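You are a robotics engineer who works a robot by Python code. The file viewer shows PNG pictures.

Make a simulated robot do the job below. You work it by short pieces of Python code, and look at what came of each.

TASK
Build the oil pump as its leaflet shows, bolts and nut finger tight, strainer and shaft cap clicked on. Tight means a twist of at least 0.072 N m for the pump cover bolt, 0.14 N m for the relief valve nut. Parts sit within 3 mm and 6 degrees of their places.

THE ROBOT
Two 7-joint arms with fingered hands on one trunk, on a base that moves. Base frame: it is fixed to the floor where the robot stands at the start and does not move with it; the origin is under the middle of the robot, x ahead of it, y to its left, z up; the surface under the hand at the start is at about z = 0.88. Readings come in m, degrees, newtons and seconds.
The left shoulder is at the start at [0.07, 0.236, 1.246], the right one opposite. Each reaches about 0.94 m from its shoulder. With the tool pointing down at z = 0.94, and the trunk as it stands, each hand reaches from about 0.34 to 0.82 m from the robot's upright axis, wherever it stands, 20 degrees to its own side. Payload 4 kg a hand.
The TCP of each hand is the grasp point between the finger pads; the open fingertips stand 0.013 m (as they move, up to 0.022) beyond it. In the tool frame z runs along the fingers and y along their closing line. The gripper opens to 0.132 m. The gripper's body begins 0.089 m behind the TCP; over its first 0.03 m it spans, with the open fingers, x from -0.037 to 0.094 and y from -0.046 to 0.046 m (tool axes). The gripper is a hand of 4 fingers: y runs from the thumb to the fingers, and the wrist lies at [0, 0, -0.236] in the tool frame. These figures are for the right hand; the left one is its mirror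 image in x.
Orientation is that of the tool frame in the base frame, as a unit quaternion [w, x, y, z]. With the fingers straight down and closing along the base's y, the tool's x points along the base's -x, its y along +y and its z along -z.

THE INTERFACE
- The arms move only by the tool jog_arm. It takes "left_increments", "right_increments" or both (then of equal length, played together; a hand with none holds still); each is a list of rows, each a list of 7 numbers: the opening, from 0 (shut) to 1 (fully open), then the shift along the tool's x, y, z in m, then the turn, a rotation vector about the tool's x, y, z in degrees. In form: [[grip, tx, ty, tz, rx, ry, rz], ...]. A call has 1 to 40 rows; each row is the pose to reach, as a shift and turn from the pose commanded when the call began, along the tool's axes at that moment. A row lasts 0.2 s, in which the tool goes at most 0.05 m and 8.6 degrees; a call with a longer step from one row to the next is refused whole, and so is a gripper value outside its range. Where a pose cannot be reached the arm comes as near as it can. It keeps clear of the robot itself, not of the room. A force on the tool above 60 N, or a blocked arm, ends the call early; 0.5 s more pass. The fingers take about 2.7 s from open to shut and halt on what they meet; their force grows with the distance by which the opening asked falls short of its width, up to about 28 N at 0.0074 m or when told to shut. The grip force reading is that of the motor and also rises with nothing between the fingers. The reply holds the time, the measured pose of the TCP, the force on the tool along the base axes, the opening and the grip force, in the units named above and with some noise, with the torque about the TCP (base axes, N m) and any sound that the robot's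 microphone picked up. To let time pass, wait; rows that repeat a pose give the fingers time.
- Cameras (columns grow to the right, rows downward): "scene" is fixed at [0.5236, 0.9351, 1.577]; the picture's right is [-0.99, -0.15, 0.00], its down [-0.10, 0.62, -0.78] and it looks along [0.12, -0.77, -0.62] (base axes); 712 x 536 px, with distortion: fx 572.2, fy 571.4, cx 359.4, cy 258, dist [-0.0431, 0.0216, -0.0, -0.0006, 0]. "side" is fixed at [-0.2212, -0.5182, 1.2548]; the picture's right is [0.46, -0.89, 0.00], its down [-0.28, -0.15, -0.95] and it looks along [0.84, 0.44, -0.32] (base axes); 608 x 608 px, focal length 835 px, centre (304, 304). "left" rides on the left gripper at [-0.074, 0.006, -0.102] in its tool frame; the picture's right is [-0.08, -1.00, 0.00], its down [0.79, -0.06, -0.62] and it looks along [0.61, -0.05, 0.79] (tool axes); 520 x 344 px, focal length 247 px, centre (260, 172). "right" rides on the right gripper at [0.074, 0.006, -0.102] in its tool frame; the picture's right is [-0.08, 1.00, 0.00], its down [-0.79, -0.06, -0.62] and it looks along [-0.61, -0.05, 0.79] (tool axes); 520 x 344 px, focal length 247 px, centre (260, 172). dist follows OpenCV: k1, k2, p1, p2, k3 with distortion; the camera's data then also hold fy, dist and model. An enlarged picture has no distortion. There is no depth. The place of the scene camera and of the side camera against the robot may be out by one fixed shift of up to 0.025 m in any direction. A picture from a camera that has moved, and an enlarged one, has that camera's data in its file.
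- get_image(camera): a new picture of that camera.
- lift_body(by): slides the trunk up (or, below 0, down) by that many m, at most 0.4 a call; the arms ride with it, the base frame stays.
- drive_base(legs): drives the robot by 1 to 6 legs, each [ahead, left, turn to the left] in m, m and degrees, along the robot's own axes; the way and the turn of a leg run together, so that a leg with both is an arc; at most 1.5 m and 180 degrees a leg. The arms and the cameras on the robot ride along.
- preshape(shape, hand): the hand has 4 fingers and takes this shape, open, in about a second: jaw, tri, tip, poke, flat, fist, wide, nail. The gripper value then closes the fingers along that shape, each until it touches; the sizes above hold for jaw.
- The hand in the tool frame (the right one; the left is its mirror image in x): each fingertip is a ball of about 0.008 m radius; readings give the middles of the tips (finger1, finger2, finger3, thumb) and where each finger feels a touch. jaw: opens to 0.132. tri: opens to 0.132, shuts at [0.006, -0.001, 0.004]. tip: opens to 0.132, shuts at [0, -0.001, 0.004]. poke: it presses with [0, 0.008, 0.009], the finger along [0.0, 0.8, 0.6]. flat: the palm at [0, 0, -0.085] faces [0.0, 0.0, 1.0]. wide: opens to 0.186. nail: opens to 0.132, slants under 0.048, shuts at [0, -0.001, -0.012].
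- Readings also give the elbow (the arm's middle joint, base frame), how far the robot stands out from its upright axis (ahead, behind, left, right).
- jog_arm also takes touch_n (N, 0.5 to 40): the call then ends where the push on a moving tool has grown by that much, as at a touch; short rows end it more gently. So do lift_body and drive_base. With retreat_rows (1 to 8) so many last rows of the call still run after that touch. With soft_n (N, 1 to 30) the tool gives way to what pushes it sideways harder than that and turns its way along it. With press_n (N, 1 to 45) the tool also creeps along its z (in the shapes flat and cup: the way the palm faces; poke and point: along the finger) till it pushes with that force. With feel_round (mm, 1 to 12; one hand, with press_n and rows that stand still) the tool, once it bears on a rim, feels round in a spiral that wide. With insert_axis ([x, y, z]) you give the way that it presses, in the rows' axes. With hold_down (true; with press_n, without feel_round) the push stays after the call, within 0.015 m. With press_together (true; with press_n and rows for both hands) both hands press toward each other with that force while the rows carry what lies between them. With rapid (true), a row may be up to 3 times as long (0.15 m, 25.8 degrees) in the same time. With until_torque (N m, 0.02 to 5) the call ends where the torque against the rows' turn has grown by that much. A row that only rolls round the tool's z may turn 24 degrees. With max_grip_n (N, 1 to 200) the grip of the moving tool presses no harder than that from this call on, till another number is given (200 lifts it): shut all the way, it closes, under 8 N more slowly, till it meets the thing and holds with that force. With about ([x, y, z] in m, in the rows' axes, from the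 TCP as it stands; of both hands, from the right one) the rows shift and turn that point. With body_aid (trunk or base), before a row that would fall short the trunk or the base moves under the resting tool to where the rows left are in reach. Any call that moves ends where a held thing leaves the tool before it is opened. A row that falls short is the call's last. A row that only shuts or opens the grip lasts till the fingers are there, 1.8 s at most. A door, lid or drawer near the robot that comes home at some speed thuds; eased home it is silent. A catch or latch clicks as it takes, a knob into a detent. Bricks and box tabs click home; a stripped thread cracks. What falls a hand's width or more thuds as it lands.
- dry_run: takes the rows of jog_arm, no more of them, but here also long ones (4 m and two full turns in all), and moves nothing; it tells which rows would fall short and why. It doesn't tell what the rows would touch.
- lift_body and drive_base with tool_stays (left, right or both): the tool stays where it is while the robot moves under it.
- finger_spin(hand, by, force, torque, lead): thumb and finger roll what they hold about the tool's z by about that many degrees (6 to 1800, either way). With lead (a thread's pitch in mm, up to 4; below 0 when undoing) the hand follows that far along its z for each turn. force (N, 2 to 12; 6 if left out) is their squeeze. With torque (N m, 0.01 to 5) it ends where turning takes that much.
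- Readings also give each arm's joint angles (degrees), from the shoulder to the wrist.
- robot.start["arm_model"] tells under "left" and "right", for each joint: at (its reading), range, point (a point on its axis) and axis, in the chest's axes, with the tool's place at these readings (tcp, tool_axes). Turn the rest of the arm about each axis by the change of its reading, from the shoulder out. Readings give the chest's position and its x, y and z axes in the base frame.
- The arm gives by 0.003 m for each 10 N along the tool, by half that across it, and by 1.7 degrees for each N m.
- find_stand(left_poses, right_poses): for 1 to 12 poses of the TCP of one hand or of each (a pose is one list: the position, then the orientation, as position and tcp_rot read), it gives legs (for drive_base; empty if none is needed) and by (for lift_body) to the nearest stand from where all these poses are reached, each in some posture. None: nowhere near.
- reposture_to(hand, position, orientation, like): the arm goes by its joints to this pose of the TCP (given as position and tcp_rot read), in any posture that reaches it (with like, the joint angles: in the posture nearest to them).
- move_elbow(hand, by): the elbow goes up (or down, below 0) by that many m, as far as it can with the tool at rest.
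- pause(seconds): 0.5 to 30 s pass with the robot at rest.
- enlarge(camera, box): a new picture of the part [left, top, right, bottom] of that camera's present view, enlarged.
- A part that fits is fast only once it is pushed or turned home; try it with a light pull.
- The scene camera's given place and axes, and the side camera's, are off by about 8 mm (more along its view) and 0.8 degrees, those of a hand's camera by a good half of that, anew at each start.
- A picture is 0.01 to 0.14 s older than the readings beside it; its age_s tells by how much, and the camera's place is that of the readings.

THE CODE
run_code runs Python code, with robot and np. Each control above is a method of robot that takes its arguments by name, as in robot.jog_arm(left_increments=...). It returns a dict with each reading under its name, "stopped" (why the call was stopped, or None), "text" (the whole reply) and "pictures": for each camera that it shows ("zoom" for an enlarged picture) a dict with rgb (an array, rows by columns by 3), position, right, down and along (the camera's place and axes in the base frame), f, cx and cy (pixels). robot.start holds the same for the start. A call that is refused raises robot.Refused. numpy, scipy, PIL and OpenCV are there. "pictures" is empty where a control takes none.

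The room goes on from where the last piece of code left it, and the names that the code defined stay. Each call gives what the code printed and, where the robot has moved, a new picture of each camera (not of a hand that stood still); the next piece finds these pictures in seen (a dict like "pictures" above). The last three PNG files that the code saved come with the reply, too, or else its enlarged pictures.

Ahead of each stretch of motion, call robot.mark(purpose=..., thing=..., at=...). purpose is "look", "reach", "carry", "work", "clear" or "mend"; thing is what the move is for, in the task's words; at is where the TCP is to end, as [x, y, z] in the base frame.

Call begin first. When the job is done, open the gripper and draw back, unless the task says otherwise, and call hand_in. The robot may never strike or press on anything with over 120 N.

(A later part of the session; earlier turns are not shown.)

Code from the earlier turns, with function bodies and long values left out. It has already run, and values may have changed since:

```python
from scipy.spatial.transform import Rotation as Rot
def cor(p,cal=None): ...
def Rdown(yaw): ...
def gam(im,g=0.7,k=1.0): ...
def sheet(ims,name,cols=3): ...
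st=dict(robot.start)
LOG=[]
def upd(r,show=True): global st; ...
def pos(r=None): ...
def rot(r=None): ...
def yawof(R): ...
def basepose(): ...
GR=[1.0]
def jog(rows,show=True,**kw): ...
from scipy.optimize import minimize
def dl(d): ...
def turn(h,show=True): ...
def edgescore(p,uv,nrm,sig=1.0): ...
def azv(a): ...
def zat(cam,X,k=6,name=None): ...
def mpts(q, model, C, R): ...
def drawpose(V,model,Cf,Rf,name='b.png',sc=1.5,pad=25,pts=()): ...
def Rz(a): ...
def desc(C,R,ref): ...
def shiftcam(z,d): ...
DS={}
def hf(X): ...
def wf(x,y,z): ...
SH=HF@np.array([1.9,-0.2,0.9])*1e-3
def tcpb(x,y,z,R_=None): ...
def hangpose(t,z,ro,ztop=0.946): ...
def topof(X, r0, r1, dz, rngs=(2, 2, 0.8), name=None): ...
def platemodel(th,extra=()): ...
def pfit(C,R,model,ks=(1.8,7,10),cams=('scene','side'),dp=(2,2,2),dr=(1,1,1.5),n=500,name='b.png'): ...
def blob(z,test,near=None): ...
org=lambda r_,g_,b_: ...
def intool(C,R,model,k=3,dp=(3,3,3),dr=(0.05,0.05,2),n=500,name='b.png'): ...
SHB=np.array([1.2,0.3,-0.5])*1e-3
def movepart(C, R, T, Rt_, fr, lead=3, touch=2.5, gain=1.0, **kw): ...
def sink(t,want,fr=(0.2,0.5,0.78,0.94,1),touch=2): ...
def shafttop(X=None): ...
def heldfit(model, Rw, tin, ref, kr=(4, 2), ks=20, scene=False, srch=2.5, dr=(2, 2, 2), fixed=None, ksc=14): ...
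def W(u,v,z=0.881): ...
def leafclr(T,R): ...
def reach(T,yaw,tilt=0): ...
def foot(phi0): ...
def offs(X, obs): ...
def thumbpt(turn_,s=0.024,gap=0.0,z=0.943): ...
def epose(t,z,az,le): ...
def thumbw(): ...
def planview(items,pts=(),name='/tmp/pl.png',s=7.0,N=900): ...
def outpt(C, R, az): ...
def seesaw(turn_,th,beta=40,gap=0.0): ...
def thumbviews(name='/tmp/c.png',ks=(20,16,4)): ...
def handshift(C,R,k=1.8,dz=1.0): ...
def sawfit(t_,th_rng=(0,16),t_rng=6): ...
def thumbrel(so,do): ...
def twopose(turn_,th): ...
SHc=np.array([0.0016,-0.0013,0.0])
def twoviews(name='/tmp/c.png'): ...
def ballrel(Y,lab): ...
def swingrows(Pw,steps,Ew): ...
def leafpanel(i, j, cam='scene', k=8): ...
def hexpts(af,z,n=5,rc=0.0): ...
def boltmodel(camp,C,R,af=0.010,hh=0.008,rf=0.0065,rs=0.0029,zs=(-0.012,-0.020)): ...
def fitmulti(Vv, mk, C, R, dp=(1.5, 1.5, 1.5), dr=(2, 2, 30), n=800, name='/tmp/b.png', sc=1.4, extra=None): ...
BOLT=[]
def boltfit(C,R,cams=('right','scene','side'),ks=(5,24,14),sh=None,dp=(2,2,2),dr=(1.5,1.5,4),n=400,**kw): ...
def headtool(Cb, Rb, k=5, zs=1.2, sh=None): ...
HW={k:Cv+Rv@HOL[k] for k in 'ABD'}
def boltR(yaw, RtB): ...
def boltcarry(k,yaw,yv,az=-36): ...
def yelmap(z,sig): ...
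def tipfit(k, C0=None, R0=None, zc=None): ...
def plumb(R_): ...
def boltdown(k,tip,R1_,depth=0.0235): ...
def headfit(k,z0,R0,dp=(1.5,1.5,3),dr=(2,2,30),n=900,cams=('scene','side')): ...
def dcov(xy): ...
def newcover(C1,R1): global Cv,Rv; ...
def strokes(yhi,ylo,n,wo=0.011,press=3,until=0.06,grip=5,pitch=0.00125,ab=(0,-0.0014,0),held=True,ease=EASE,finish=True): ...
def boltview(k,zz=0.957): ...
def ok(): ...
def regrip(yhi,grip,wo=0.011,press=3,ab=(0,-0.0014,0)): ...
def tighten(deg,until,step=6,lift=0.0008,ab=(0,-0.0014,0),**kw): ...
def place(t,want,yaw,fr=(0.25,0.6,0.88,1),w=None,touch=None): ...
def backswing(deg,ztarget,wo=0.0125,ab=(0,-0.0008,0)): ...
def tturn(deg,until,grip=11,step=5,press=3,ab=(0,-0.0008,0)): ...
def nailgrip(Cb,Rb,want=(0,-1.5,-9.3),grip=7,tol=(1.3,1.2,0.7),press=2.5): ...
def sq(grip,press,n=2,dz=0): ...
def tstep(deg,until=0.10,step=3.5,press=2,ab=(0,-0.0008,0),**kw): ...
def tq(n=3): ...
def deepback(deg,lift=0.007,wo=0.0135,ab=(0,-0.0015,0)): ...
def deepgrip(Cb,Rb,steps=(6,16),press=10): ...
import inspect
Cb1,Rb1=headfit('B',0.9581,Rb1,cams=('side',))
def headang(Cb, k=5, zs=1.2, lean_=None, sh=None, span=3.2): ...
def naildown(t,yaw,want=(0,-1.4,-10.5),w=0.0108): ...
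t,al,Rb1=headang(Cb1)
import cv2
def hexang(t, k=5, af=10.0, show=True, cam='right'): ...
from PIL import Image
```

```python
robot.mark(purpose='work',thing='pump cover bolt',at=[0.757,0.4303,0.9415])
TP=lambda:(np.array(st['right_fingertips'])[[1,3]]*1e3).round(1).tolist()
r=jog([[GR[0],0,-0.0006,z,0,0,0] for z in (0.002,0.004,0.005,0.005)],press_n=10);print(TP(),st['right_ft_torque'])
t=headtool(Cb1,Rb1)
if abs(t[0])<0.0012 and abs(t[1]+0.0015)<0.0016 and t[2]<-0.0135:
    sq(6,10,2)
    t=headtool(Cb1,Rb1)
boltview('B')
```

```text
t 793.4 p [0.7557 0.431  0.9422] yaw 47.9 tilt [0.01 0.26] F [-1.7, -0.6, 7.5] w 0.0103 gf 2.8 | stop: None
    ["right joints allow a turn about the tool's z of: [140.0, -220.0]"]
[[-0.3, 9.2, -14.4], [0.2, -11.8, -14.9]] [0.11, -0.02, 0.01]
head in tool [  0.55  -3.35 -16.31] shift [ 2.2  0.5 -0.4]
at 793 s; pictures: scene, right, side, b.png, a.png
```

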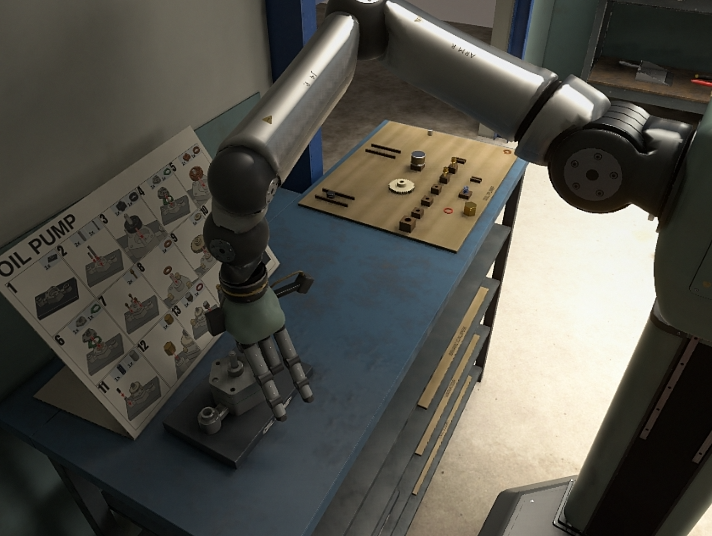

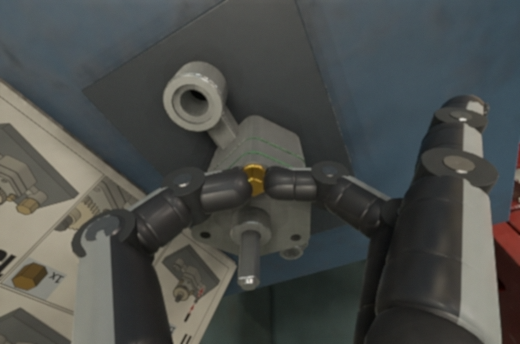

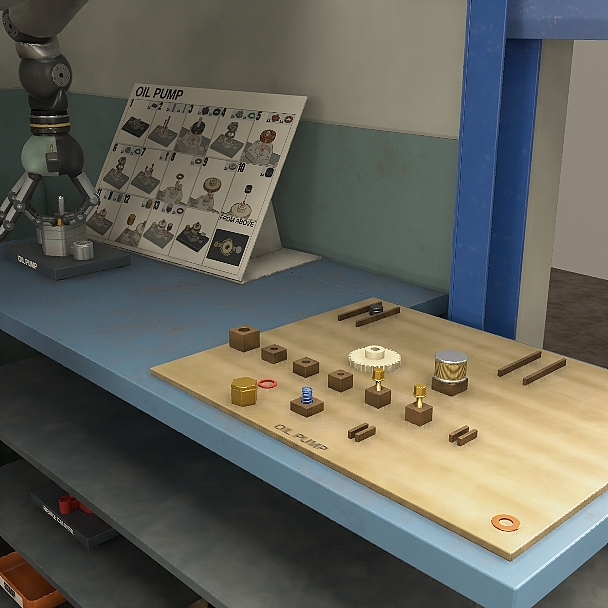

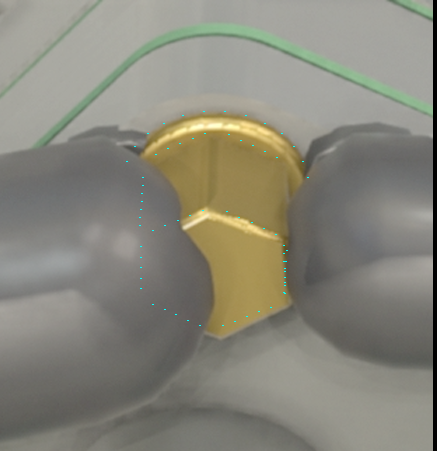

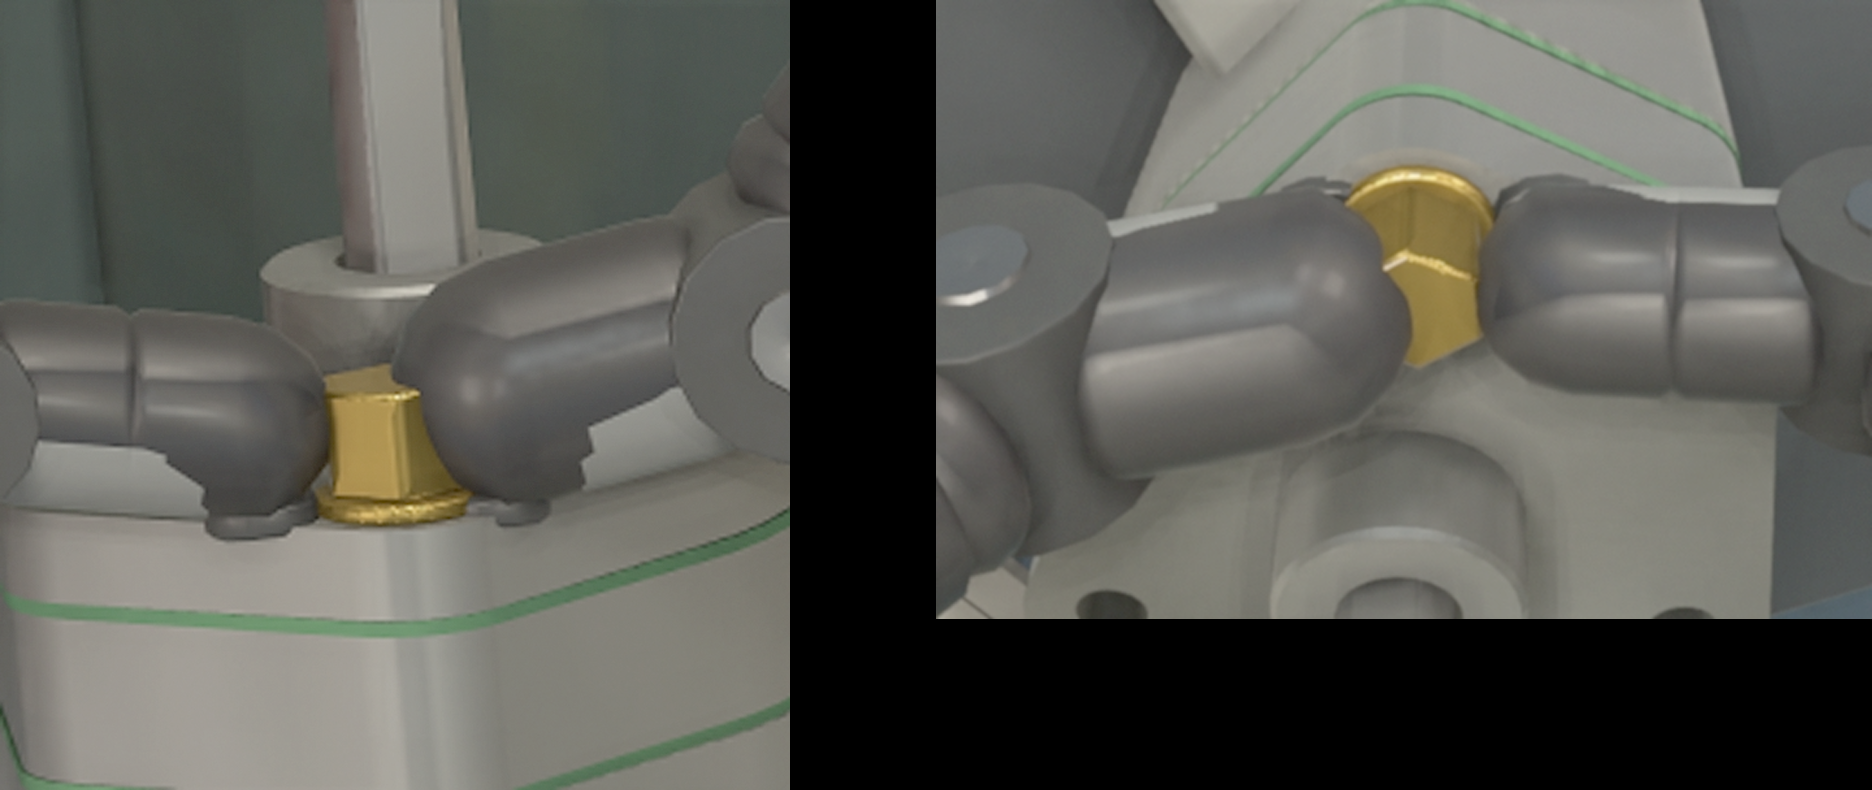

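```python
for i,l in enumerate(LOG):
    if 560<l['time_s']<688 and l['right_grip_force']>1.5:
        tp=np.array(l['right_fingertips'])*1e3
        print(l['time_s'],l['right_shape'],'z',l['right_position'][2],'yaw',round(yawof(rot(l)),0),'w',l['right_grip_width'],'gf',l['right_grip_force'],'F',l['right_ft_force'],tp[1,1:].round(1),tp[3,1:].round(1),[None if c is None else (np.array(c)*1e3).round(0)[1:].tolist() for c in (l.get('right_touch') or [None]*4)][1::2])
```

```text
566.0 tip z 0.9268 yaw 43.0 w 0.006 gf 4.9 F [-0.1, 0.8, 0.9] [9.8 4.9] [-14.1   2.4] [[4.0, 6.0], [-6.0, 4.0]]
567.9 tip z 0.9586 yaw 43.0 w 0.0056 gf 4.7 F [-0.1, -0.5, 0.0] [9.8 4.9] [-14.    4.2] [[4.0, 5.0], [-6.0, 4.0]]
570.1 tip z 1.0013 yaw 35.0 w 0.0055 gf 5.3 F [0.1, 0.1, -0.4] [9.8 4.9] [-14.    4.2] [[4.0, 5.0], [-6.0, 4.0]]
572.1 tip z 1.0013 yaw 73.0 w 0.0055 gf 5.0 F [0.3, -0.7, -0.4] [9.8 4.9] [-14.    4.2] [[4.0, 5.0], [-7.0, 4.0]]
574.0 tip z 0.9907 yaw 62.0 w 0.0054 gf 5.6 F [-0.8, 0.1, 0.3] [9.  4.6] [-14.    4.2] [[5.0, 5.0], [-6.0, 4.0]]
575.1 tip z 0.988 yaw 62.0 w 0.0054 gf 4.7 F [-0.6, -0.2, 0.4] [9.  4.6] [-14.    4.2] [[4.0, 5.0], [-6.0, 4.0]]
577.4 tip z 0.9768 yaw 62.0 w 0.0 gf 5.3 F [-0.5, -0.3, 0.8] [6.5 5.9] [-9.2  4. ] [None, None]
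583.0 tip z 0.9767 yaw 61.0 w 0.0004 gf 6.4 F [-2.0, 2.1, 0.1] [6.1 6.2] [-5.4  1.2] [None, None]
586.7 tip z 0.972 yaw 61.0 w 0.0007 gf 6.1 F [1.1, -0.6, 13.9] [6.2 3.8] [-6.7  0.6] [None, None]
595.4 tip z 0.9629 yaw 43.0 w 0.0075 gf 6.0 F [-2.8, 0.8, 6.8] [8.4 5.2] [-16.2   3.1] [None, None]
608.2 tip z 0.9758 yaw -68.0 w 0.0002 gf 5.6 F [0.2, 0.7, 0.6] [3.2 4.5] [-6.7  3.1] [[28.0, -10.0], None]
624.1 nail z 0.956 yaw 85.0 w 0.0028 gf 4.8 F [-1.6, -1.3, 4.0] [  8.1 -10.8] [-12. -13.] [[4.0, -4.0], [-6.0, -5.0]]
625.9 nail z 0.9556 yaw -11.0 w 0.0022 gf 5.2 F [-0.4, -1.7, 3.1] [  8.1 -10.8] [-12. -13.] [[3.0, -4.0], [-7.0, -4.0]]
631.4 nail z 0.9551 yaw -17.0 w 0.006 gf 5.2 F [-1.5, -0.6, 2.5] [  8.8 -11.4] [-12.7 -13.1] [[5.0, -5.0], [-7.0, -5.0]]
641.0 nail z 0.954 yaw -17.0 w 0.006 gf 4.3 F [1.1, -1.6, 3.7] [  8.3 -12.3] [-12.7 -13.1] [[4.0, -6.0], [-6.0, -5.0]]
650.0 nail z 0.9531 yaw -17.0 w 0.0062 gf 5.6 F [-1.5, -2.8, 1.9] [  9.7 -11.7] [-14.3 -12.9] [[4.0, -6.0], [-7.0, -6.0]]
658.6 nail z 0.9504 yaw -17.0 w 0.0074 gf 5.0 F [-1.0, -3.0, 3.9] [  9.9 -11.8] [-12.6 -13.4] [[4.0, -10.0], [-6.0, -10.0]]
667.1 nail z 0.9521 yaw -17.0 w 0.0044 gf 5.1 F [0.1, -0.6, 5.3] [  8.1 -11.2] [-12.6 -13.4] [[3.0, -5.0], [-8.0, -6.0]]
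671.9 nail z 0.9483 yaw -15.0 w 0.0058 gf 5.7 F [0.2, -1.9, 3.7] [  8.5 -11.6] [-11.6 -13.2] [[4.0, -5.0], [-6.0, -5.0]]
675.3 nail z 0.9455 yaw 86.0 w 0.0083 gf 9.9 F [-2.3, -0.4, 3.2] [ 10.1 -11.9] [-14.1 -12.9] [[4.0, -10.0], [-7.0, -10.0]]
678.9 nail z 0.9451 yaw -0.0 w 0.0001 gf 9.9 F [4.3, -7.0, -0.4] [  3.5 -13.2] [ -8.8 -13.9] [None, None]
687.6 nail z 0.953 yaw 44.0 w 0.0 gf 11.6 F [1.7, 0.1, 4.2] [  2.5 -12.9] [ -5.9 -15.7] [None, None]
at 793 s; pictures: none, as the robot has not moved
```

```python
r=upd(robot.pause(seconds=0.5));print(TP(),st.get('right_touch'),st['right_ft_torque'])
t=headtool(Cb1,Rb1)
X=np.r_[HW['B'][:2],0.955];z=zat('side',X,30);Image.fromarray(gam(z['rgb'],0.6)).resize((1216,1216)).save('/tmp/a.png')
```

```text
t 793.9 p [0.7569 0.4317 0.9428] yaw 47.9 tilt [-0.03  0.36] F [0.5, -1.9, 8.8] w 0.0101 gf 0.8 | stop: None
    ['left_mean force: [-0.29, -0.07, 0.13]', 'right_mean force: [-0.48, -0.68, 8.19]', 'right_touch: [-, [-0.0002, 0.0065, -0.0065], -, [-0.0012, -0.009, -0.0063]]']
[[0.4, 11.1, -12.7], [0.0, -12.9, -14.0]] [None, [-0.0002, 0.0065, -0.0065], None, [-0.0012, -0.009, -0.0063]] [0.04, 0.0, 0.01]
head in tool [  1.02  -2.51 -16.24] shift [ 1.9 -0.4 -1. ]
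at 794 s; pictures: scene, side, b.png, a.png
```

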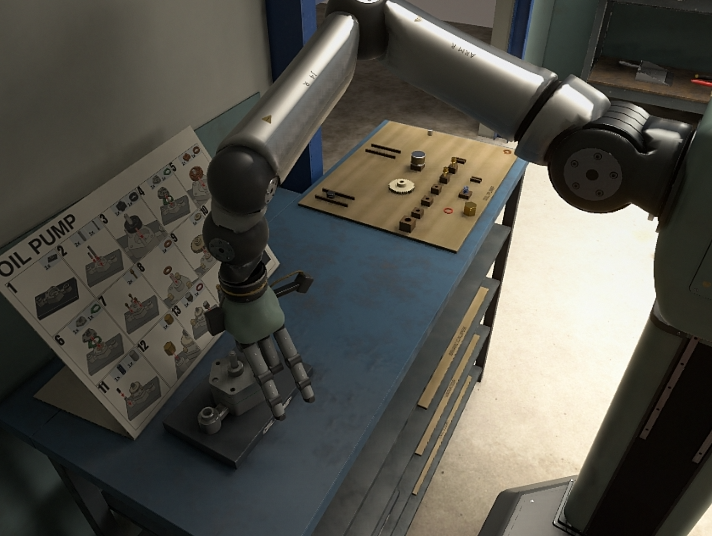

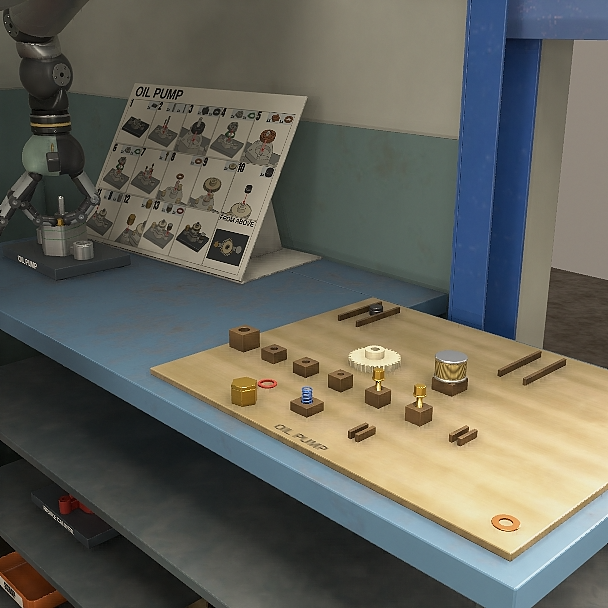

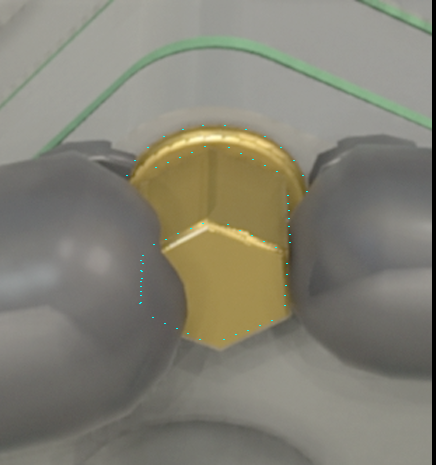

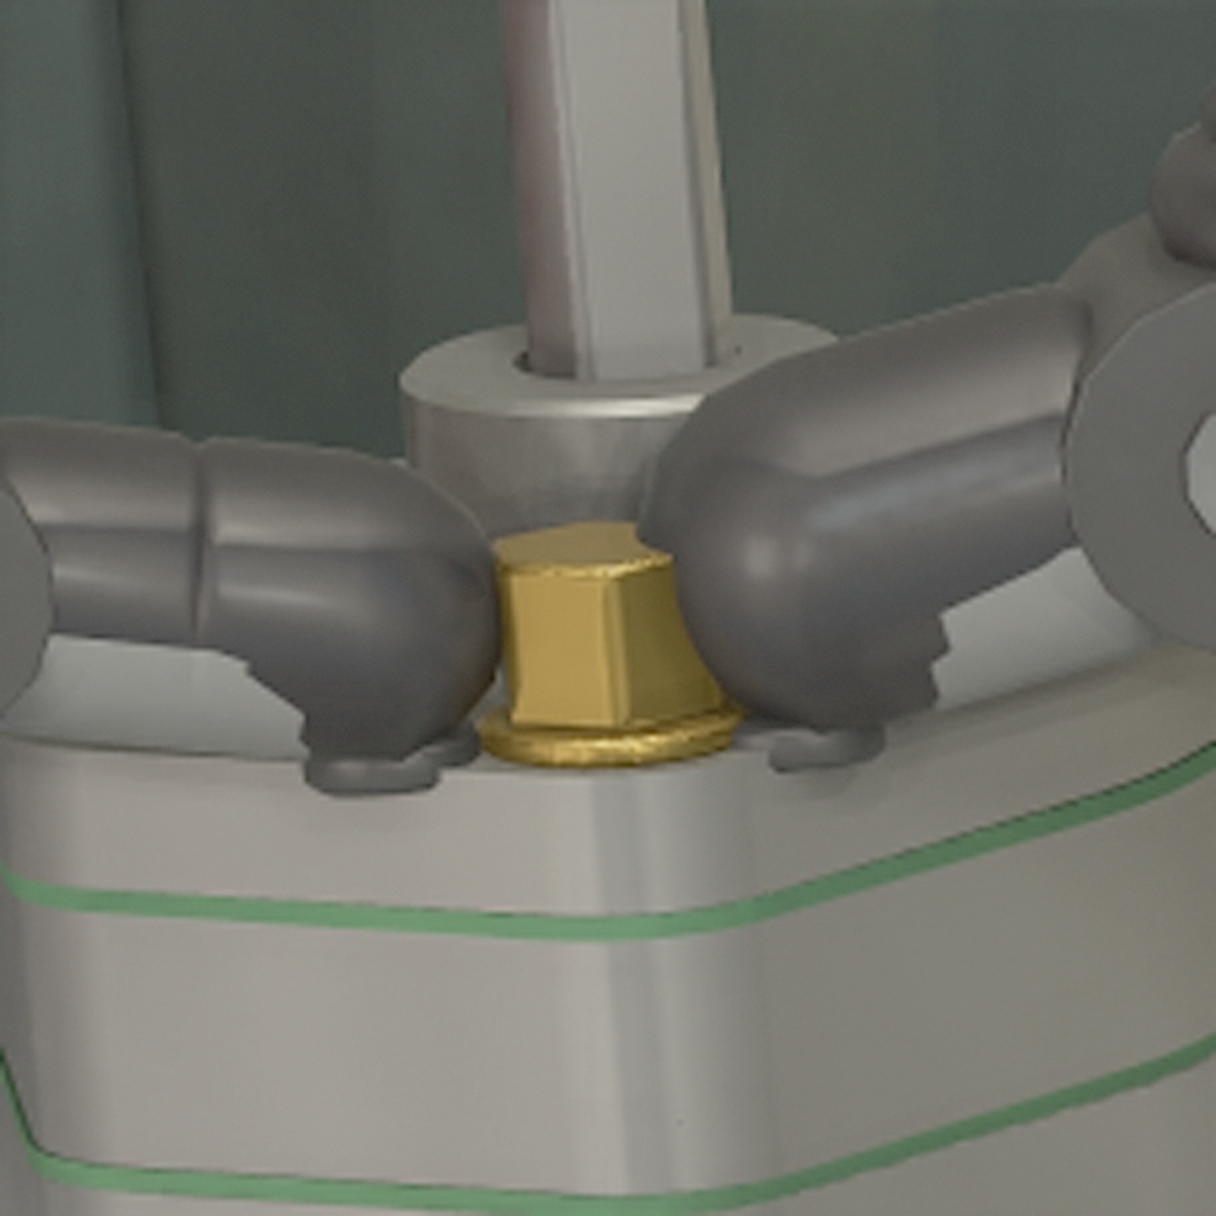

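```python
r=jog([[0,0.0009,-0.0008,0,0,0,0]]*2,press_n=10,max_grip_n=6);print(TP(),st.get('right_touch'),st['right_ft_torque'])
t=headtool(Cb1,Rb1)
if abs(t[0])<0.0013 and st['right_grip_width']>0.003:
    sq(16,10,2);print(st.get('right_touch'));t=headtool(Cb1,Rb1)
X=np.r_[HW['B'][:2],0.955];z=zat('side',X,30);Image.fromarray(gam(z['rgb'],0.6)).resize((900,900)).save('/tmp/a.png')
```

```text
t 794.9 p [0.7559 0.4311 0.9425] yaw 47.9 tilt [0.01 0.26] F [-2.4, 0.5, 10.1] w 0.0078 gf 6.0 | stop: None
    ['right_touch: [-, [-0.0006, 0.0067, -0.0071], -, [-0.0002, -0.0078, -0.0098]]', "right joints allow a turn about the tool's z of: [140.0, -220.0]"]
[[0.0, 8.7, -13.6], [0.2, -10.5, -14.5]] [None, [-0.0006, 0.0067, -0.0071], None, [-0.0002, -0.0078, -0.0098]] [0.15, 0.08, 0.06]
head in tool [  0.23  -3.66 -16.4 ] shift [ 1.6  0.4 -0.8]
t 795.8 p [0.7565 0.4293 0.9419] yaw 47.9 tilt [0.07 0.41] F [0.2, -1.9, 9.9] w 0.005 gf 16.1 | stop: None
    ['left_mean force: [0.01, -0.22, -0.07]', 'right_mean force: [-0.21, -1.11, 8.51]', 'right_touch: [-, [-0.0003, 0.0041, -0.0138], -, [0.0004, -0.007, -0.0134]]', "right joints allow a turn about the tool's z of: [140.0, -220.0]"]
rose -0.6 [0.24, 0.02, 0.04] [[0.0, 5.8, -14.8], [0.1, -8.7, -16.1]]
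[None, [-0.0003, 0.0041, -0.0138], None, [0.0004, -0.007, -0.0134]]
head in tool [  0.15  -4.33 -16.46] shift [ 0.4  2.6 -0.3]
at 796 s; pictures: scene, right, side, b.png, a.png
```

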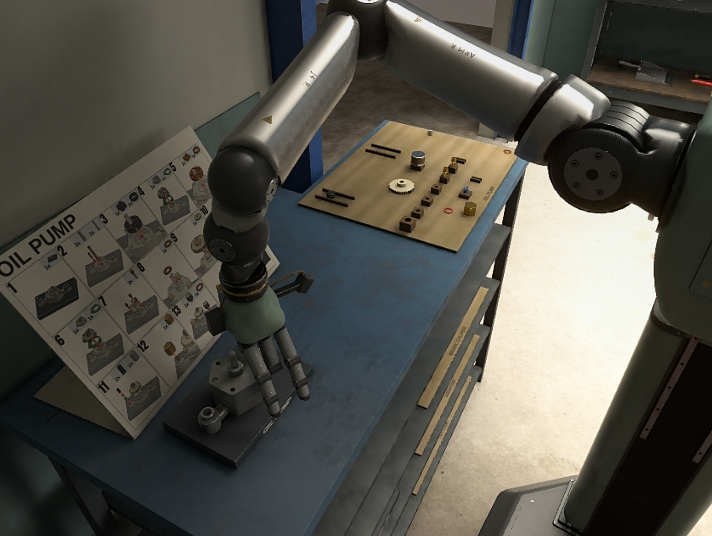

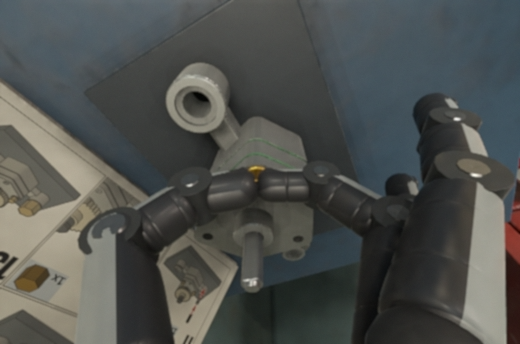

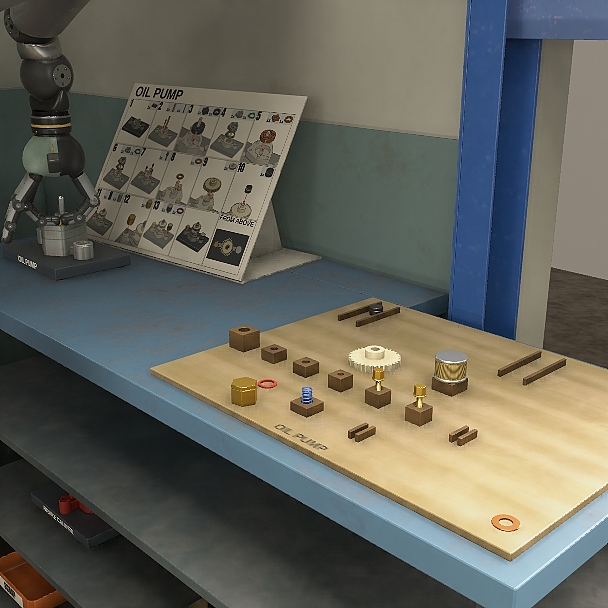

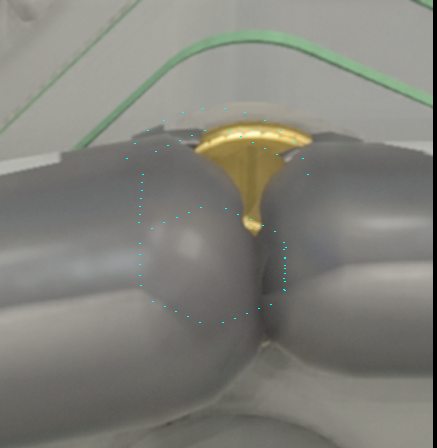

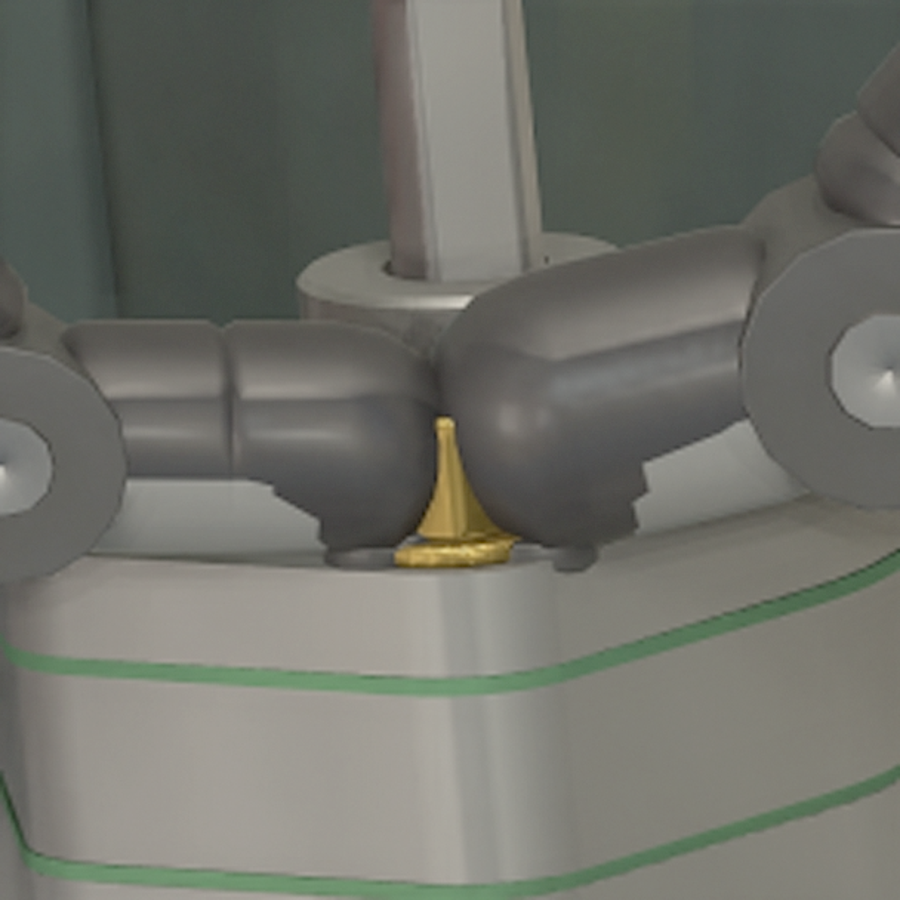

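```python
r=jog([[0,0,0,0,0,0,a] for a in (3,10,19,28,36)],press_n=10,until_torque=0.14,about=[0,-0.0015,0]);print(TP(),st.get('right_touch'),st['right_ft_torque'])
X=np.r_[HW['B'][:2],0.955];z=zat('side',X,30);z2=zat('right',X-SHB,5)
sheet([cv2.resize(gam(z['rgb'],0.6),(800,800)),cv2.resize(gam(z2['rgb'],0.6),(1040,688))],'/tmp/a.png',2)
```

```text
t 797.4 p [0.7579 0.4303 0.9429] yaw 34.0 tilt [0.01 0.36] F [-0.5, 0.8, 3.0] w 0.0031 gf 15.9 | stop: stopped in row 3 (right hand): the torque grew by the amount asked; the commanded pose is now the measured one
    ['right_touch: [-, [-0.0003, 0.0045, -0.013], -, [0.0005, -0.006, -0.0131]]', "right joints allow a turn about the tool's z of: [130.0, -240.0]", 'stopped in row 3 (right hand): the torque grew by the amount asked; the commanded pose is now the measured one']
[[0.8, 5.9, -13.7], [-0.1, -9.0, -14.0]] [None, [-0.0003, 0.0045, -0.013], None, [0.0005, -0.006, -0.0131]] [0.07, 0.03, 0.08]
at 797 s; pictures: scene, right, side
```

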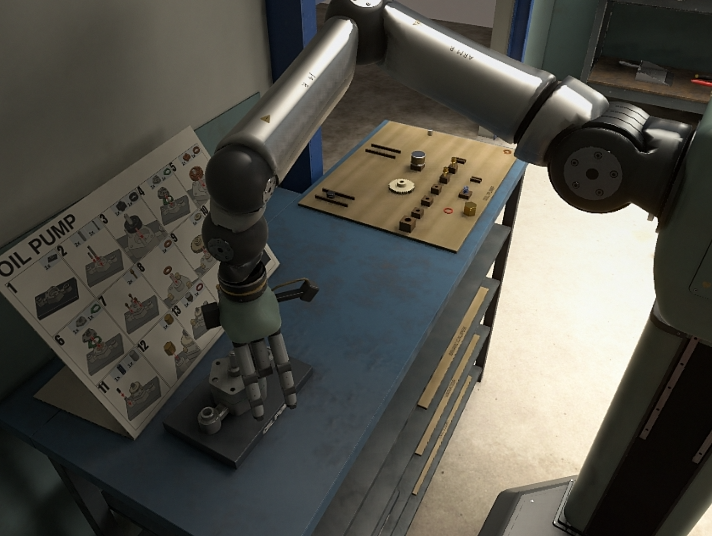

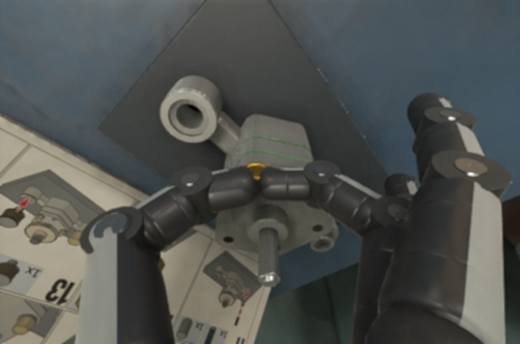

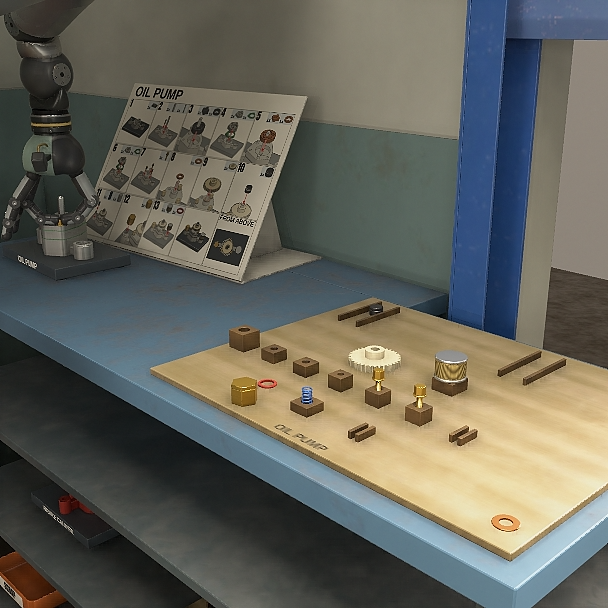

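```python
X=np.r_[HW['B'][:2],0.955];z=zat('side',X,30);z2=zat('right',X-SHB,5)
sheet([cv2.resize(gam(z['rgb'],0.6),(900,900)),cv2.resize(gam(z2['rgb'],0.6),(940,622))],'/tmp/a.png',2)
tq(2)
```

```text
tz [0.08, 0.11, 0.11] 0.1 F [-0.5, 1.0, 3.6]
at 798 s; pictures: scene, side, a.png
```

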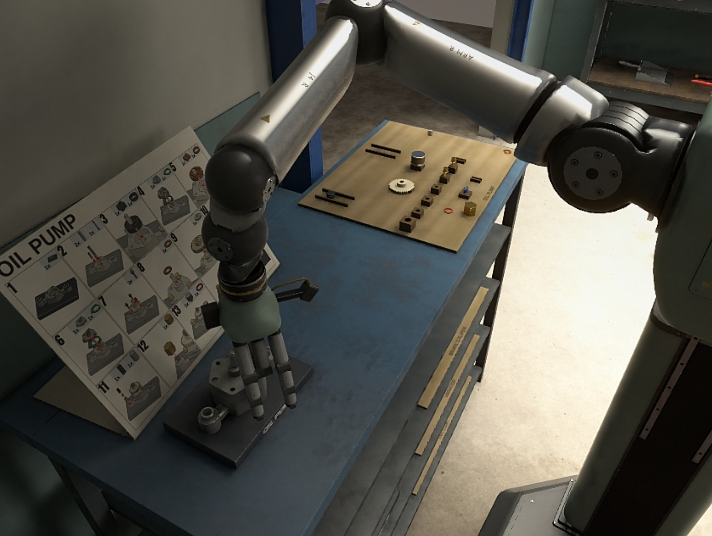

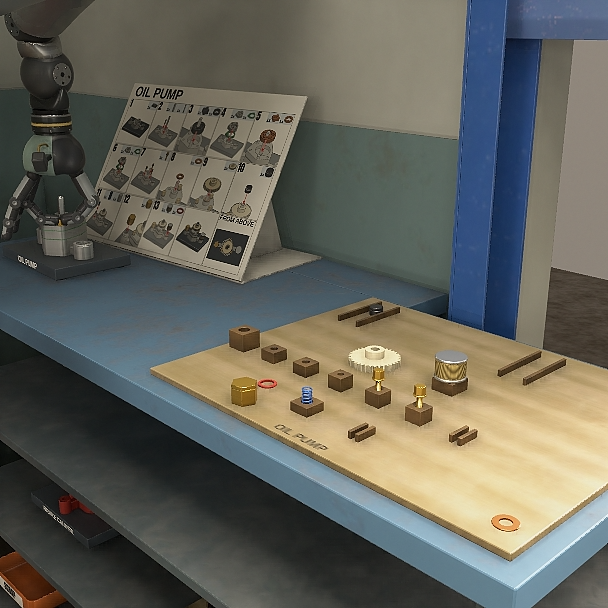

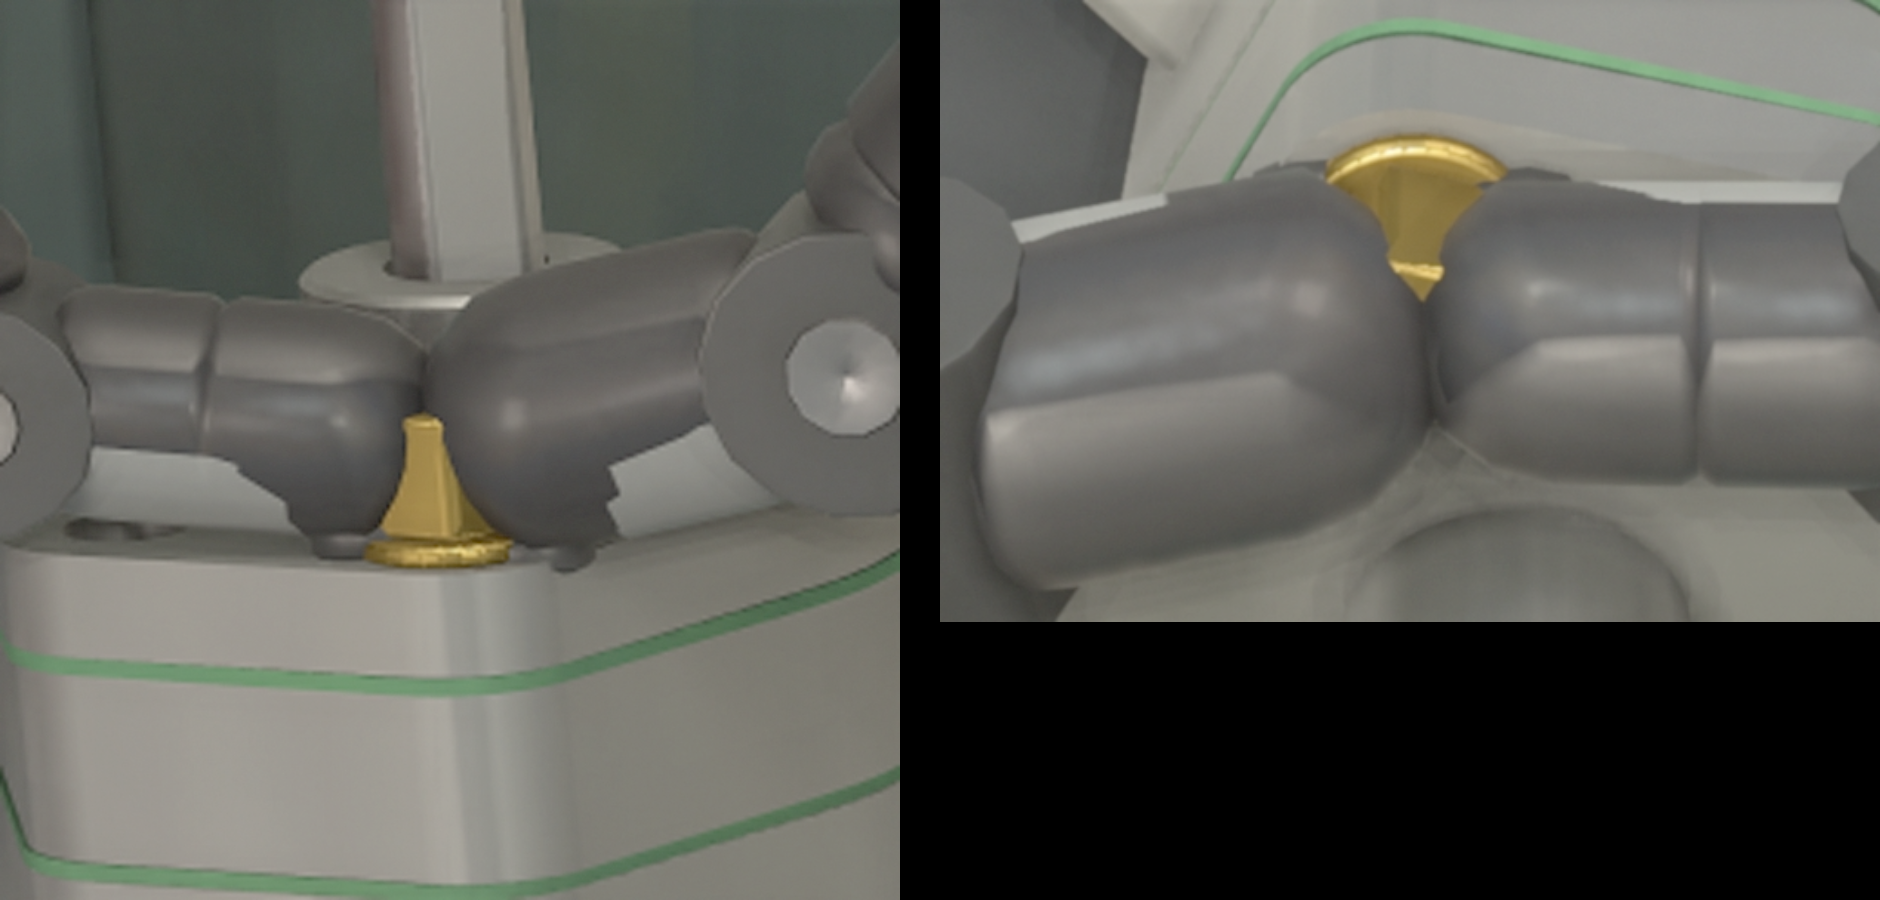

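```python
r=jog([[0,0,0,0.001,0,0,a] for a in (3,7,11)],press_n=8,until_torque=0.08,about=[0,-0.0015,0]);print(TP(),st.get('right_touch'),st['right_ft_torque'])
robot.mark(purpose='clear',thing='pump cover bolt',at=[0.758,0.430,0.972])
g=0.017/0.132
r=jog([[g,0,0,-0.002,0,0,0],[g,0,0,-0.010,0,0,0],[0.024/0.132,0,0,-0.026,0,0,0],[0.024/0.132,0,0,-0.032,0,0,0]],max_grip_n=5)
t=headtool(Cb1,Rb1);al,t2=hexang(t)
```

```text
t 799.1 p [0.7584 0.4304 0.9432] yaw 34.2 tilt [-0.17  0.55] F [-1.0, 0.7, 1.0] w 0.0023 gf 16.0 | stop: stopped in row 1 (right hand): the torque grew by the amount asked; the commanded pose is now the measured one
    ['right_touch: [-, [-0.0002, 0.0042, -0.0129], -, [-0.0004, -0.0061, -0.0147]]', "right joints allow a turn about the tool's z of: [130.0, -240.0]", 'stopped in row 1 (right hand): the torque grew by the amount asked; the commanded pose is now the measured one']
[[-0.2, 5.8, -13.6], [-0.1, -9.0, -14.0]] [None, [-0.0002, 0.0042, -0.0129], None, [-0.0004, -0.0061, -0.0147]] [0.17, 0.05, 0.14]
t 800.3 p [0.7599 0.4299 0.9739] yaw 33.8 tilt [-0.21  0.3 ] F [-1.0, -0.5, 0.4] w 0.0216 gf 0.0 | stop: None
    ["right joints allow a turn about the tool's z of: [120.0, -240.0]"]
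head in tool [ 1.54  0.04 14.76] shift [ 1.5 -0.4 -1.1]
aligned yaw mod60 40.5 lag 6.6 tool [ 1.53  0.05 14.76]
at 800 s; pictures: scene, right, side, b.png
```

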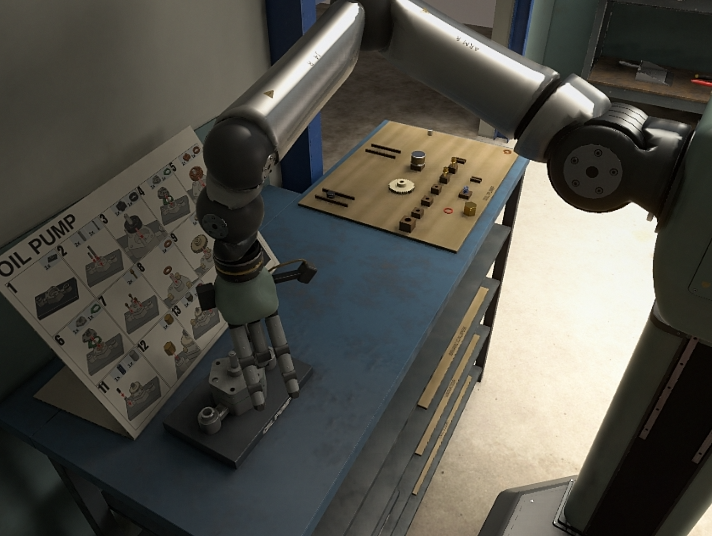

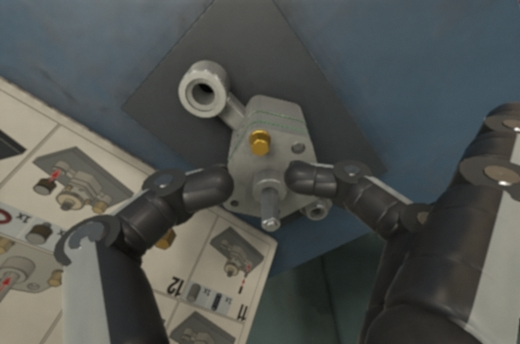

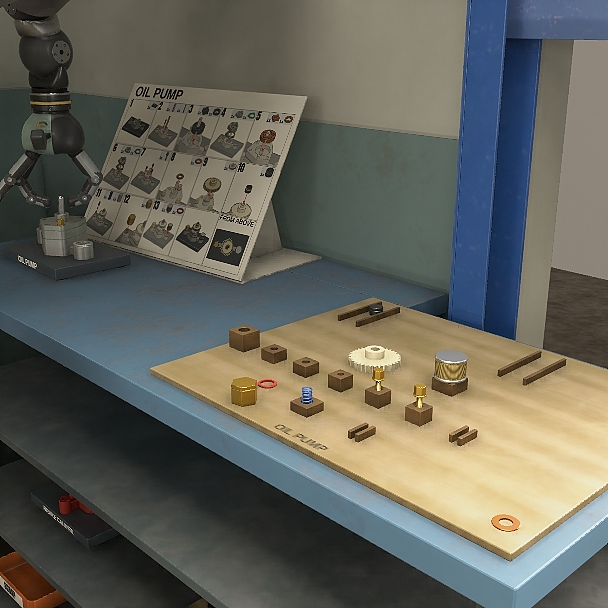

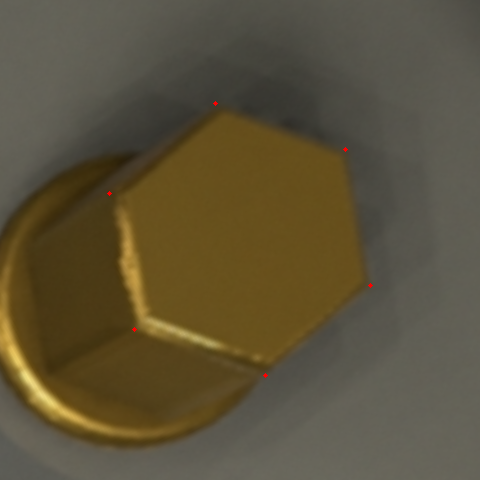

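```python
for i,l in enumerate(LOG):
    if 548<l['time_s']<626:
        print(l['time_s'],l['right_shape'],l['right_position'],'yaw',round(yawof(rot(l)),0),'w',l['right_grip_width'],'gf',l['right_grip_force'],l['robot x, y, heading'],l['stopped'])
```

```text
548.8 nail [0.7484, 0.3135, 1.0073] yaw 142.0 w 0.0163 gf 6.0 [0.0882, 0.3384, 65.3] None
551.9 nail [0.7823, 0.4496, 0.9983] yaw 88.0 w 0.0163 gf 6.2 [0.0882, 0.3384, 65.3] None
554.6 nail [0.7832, 0.4499, 0.9827] yaw 88.0 w 0.0091 gf 0.0 [0.0882, 0.3384, 65.3] stopped in row 9 (right hand): the held thing left the tool; the commanded pose is now the measured one
556.9 nail [0.7452, 0.2358, 0.9983] yaw 81.0 w 0.0289 gf 0.1 [0.0882, 0.3384, 65.3] None
559.5 nail [0.5435, -0.1494, 0.9993] yaw 42.0 w 0.0289 gf 0.1 [0.0895, 0.3345, 27.1] None
560.4 tip [0.5435, -0.149, 0.9995] yaw 42.0 w 0.1299 gf 0.0 [0.0895, 0.3344, 27.1] None
562.6 tip [0.5256, -0.1676, 0.9354] yaw 43.0 w 0.0301 gf 0.0 [0.0895, 0.3345, 27.1] None
564.1 tip [0.5283, -0.1658, 0.9266] yaw 43.0 w 0.0233 gf 0.1 [0.0895, 0.3345, 27.1] None
566.0 tip [0.5276, -0.1659, 0.9268] yaw 43.0 w 0.006 gf 4.9 [0.0895, 0.3345, 27.1] None
567.9 tip [0.5274, -0.1663, 0.9586] yaw 43.0 w 0.0056 gf 4.7 [0.0895, 0.3344, 27.1] None
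570.1 tip [0.6279, -0.0564, 1.0013] yaw 35.0 w 0.0055 gf 5.3 [0.0895, 0.3345, 27.1] None
572.1 tip [0.7536, 0.3606, 1.0013] yaw 73.0 w 0.0055 gf 5.0 [0.091, 0.3348, 65.4] None
574.0 tip [0.761, 0.428, 0.9907] yaw 62.0 w 0.0054 gf 5.6 [0.091, 0.3348, 65.4] None
575.1 tip [0.7585, 0.4293, 0.988] yaw 62.0 w 0.0054 gf 4.7 [0.091, 0.3348, 65.4] None
577.4 tip [0.759, 0.4297, 0.9768] yaw 62.0 w 0.0 gf 5.3 [0.091, 0.3348, 65.4] stopped in row 10 (right hand): the held thing left the tool; the commanded pose is now the measured one
578.3 tip [0.7587, 0.43, 0.9765] yaw 62.0 w 0.0175 gf 0.0 [0.091, 0.3348, 65.4] stopped in row 1 (right hand): the force on the tool changed by as much as was asked; the commanded pose now lies on the row's line, as far along as the tool got
579.7 tip [0.7604, 0.4297, 0.9638] yaw 61.0 w 0.0193 gf 0.0 [0.091, 0.3348, 65.4] None
583.0 tip [0.7599, 0.4278, 0.9767] yaw 61.0 w 0.0004 gf 6.4 [0.0909, 0.3348, 65.4] the jaws are shut, and hold nothing
583.9 tip [0.7609, 0.4263, 0.9779] yaw 61.0 w 0.0175 gf 0.1 [0.091, 0.3347, 65.4] None
585.2 tip [0.7589, 0.4302, 0.9641] yaw 61.0 w 0.0181 gf 0.2 [0.091, 0.3348, 65.4] None
586.7 tip [0.7607, 0.4317, 0.972] yaw 61.0 w 0.0007 gf 6.1 [0.091, 0.3348, 65.4] None
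589.4 tip [0.7618, 0.4311, 0.9749] yaw 61.0 w 0.0171 gf 0.0 [0.091, 0.3348, 65.4] None
590.8 tip [0.7585, 0.4249, 0.9576] yaw 61.0 w 0.0188 gf 0.0 [0.091, 0.3347, 65.4] None
592.1 tip [0.7606, 0.4313, 0.9644] yaw 61.0 w 0.0179 gf 0.1 [0.091, 0.3349, 65.4] None
593.1 tip [0.7603, 0.4292, 0.964] yaw 43.0 w 0.0142 gf 0.0 [0.091, 0.3348, 65.4] None
595.4 tip [0.7576, 0.4295, 0.9629] yaw 43.0 w 0.0075 gf 6.0 [0.0909, 0.3348, 65.4] None
608.2 tip [0.7556, 0.4475, 0.9758] yaw -68.0 w 0.0002 gf 5.6 [0.091, 0.3348, 65.4] the grip shut on nothing
612.9 tip [0.7611, 0.4245, 0.9813] yaw 38.0 w 0.0147 gf 0.2 [0.091, 0.3348, 65.4] None
613.8 nail [0.7614, 0.4243, 0.9813] yaw 38.0 w 0.132 gf 0.0 [0.091, 0.3348, 65.4] None
620.7 nail [0.7593, 0.4292, 0.9656] yaw 85.0 w 0.0172 gf 0.0 [0.091, 0.3348, 65.4] None
622.1 nail [0.7594, 0.4294, 0.956] yaw 85.0 w 0.0156 gf 0.1 [0.091, 0.3348, 65.4] None
624.1 nail [0.7593, 0.429, 0.956] yaw 85.0 w 0.0028 gf 4.8 [0.091, 0.3348, 65.4] None
625.9 nail [0.7611, 0.4303, 0.9556] yaw -11.0 w 0.0022 gf 5.2 [0.091, 0.3348, 65.4] None
at 800 s; pictures: none, as the robot has not moved
```

```python
for l in LOG:
    if 563<l['time_s']<571: print(l['time_s'],(np.array(l['right_fingertips'])*1e3).round(0).tolist())
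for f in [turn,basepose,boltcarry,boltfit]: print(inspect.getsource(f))
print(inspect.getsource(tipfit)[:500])
for j in (1,2):
    C0,R0=BOLT[j];Vv={c:shiftcam(zat(c,C0-[0,0,0.008],kk),DS[c]) for c,kk in (('scene',20),('side',20))}
    C1,R1_,_=fitmulti(Vv,lambda cp,C_,R_:boltmodel(cp,C_,R_),C0,R0,dp=(1,1,1),dr=(1,1,10),n=300);desc(C1,R1_,C0)
print(SH,SHc)
```

```text
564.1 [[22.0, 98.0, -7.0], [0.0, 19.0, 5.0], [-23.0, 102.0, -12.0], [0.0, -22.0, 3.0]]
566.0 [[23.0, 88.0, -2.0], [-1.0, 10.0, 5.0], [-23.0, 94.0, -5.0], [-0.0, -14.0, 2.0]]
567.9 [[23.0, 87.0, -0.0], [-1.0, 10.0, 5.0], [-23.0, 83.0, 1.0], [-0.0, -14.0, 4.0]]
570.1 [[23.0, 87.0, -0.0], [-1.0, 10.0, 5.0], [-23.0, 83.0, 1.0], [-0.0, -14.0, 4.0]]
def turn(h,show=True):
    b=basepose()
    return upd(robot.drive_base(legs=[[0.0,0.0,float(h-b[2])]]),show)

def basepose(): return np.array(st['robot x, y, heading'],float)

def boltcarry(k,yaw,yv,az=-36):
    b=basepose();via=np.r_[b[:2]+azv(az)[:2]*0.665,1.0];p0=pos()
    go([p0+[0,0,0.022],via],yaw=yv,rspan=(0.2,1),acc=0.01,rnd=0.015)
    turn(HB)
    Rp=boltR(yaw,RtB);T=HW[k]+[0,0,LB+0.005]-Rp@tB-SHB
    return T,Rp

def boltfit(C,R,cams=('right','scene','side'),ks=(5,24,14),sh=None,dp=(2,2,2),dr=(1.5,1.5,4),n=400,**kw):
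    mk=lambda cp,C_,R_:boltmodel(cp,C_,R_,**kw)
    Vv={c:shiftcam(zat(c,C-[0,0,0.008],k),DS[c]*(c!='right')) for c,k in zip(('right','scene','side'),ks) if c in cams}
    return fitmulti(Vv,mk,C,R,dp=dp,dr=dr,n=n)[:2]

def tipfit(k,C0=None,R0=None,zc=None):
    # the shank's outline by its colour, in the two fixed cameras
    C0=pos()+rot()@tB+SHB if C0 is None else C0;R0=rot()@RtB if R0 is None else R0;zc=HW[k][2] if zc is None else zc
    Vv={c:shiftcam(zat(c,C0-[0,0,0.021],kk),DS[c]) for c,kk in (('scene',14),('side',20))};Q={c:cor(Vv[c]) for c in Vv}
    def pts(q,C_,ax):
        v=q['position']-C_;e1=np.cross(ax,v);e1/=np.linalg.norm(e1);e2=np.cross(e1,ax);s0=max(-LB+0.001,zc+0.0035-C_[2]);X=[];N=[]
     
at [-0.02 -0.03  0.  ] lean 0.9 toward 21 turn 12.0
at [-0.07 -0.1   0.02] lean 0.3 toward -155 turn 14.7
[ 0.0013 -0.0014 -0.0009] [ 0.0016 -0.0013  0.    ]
at 800 s; pictures: b.png
```

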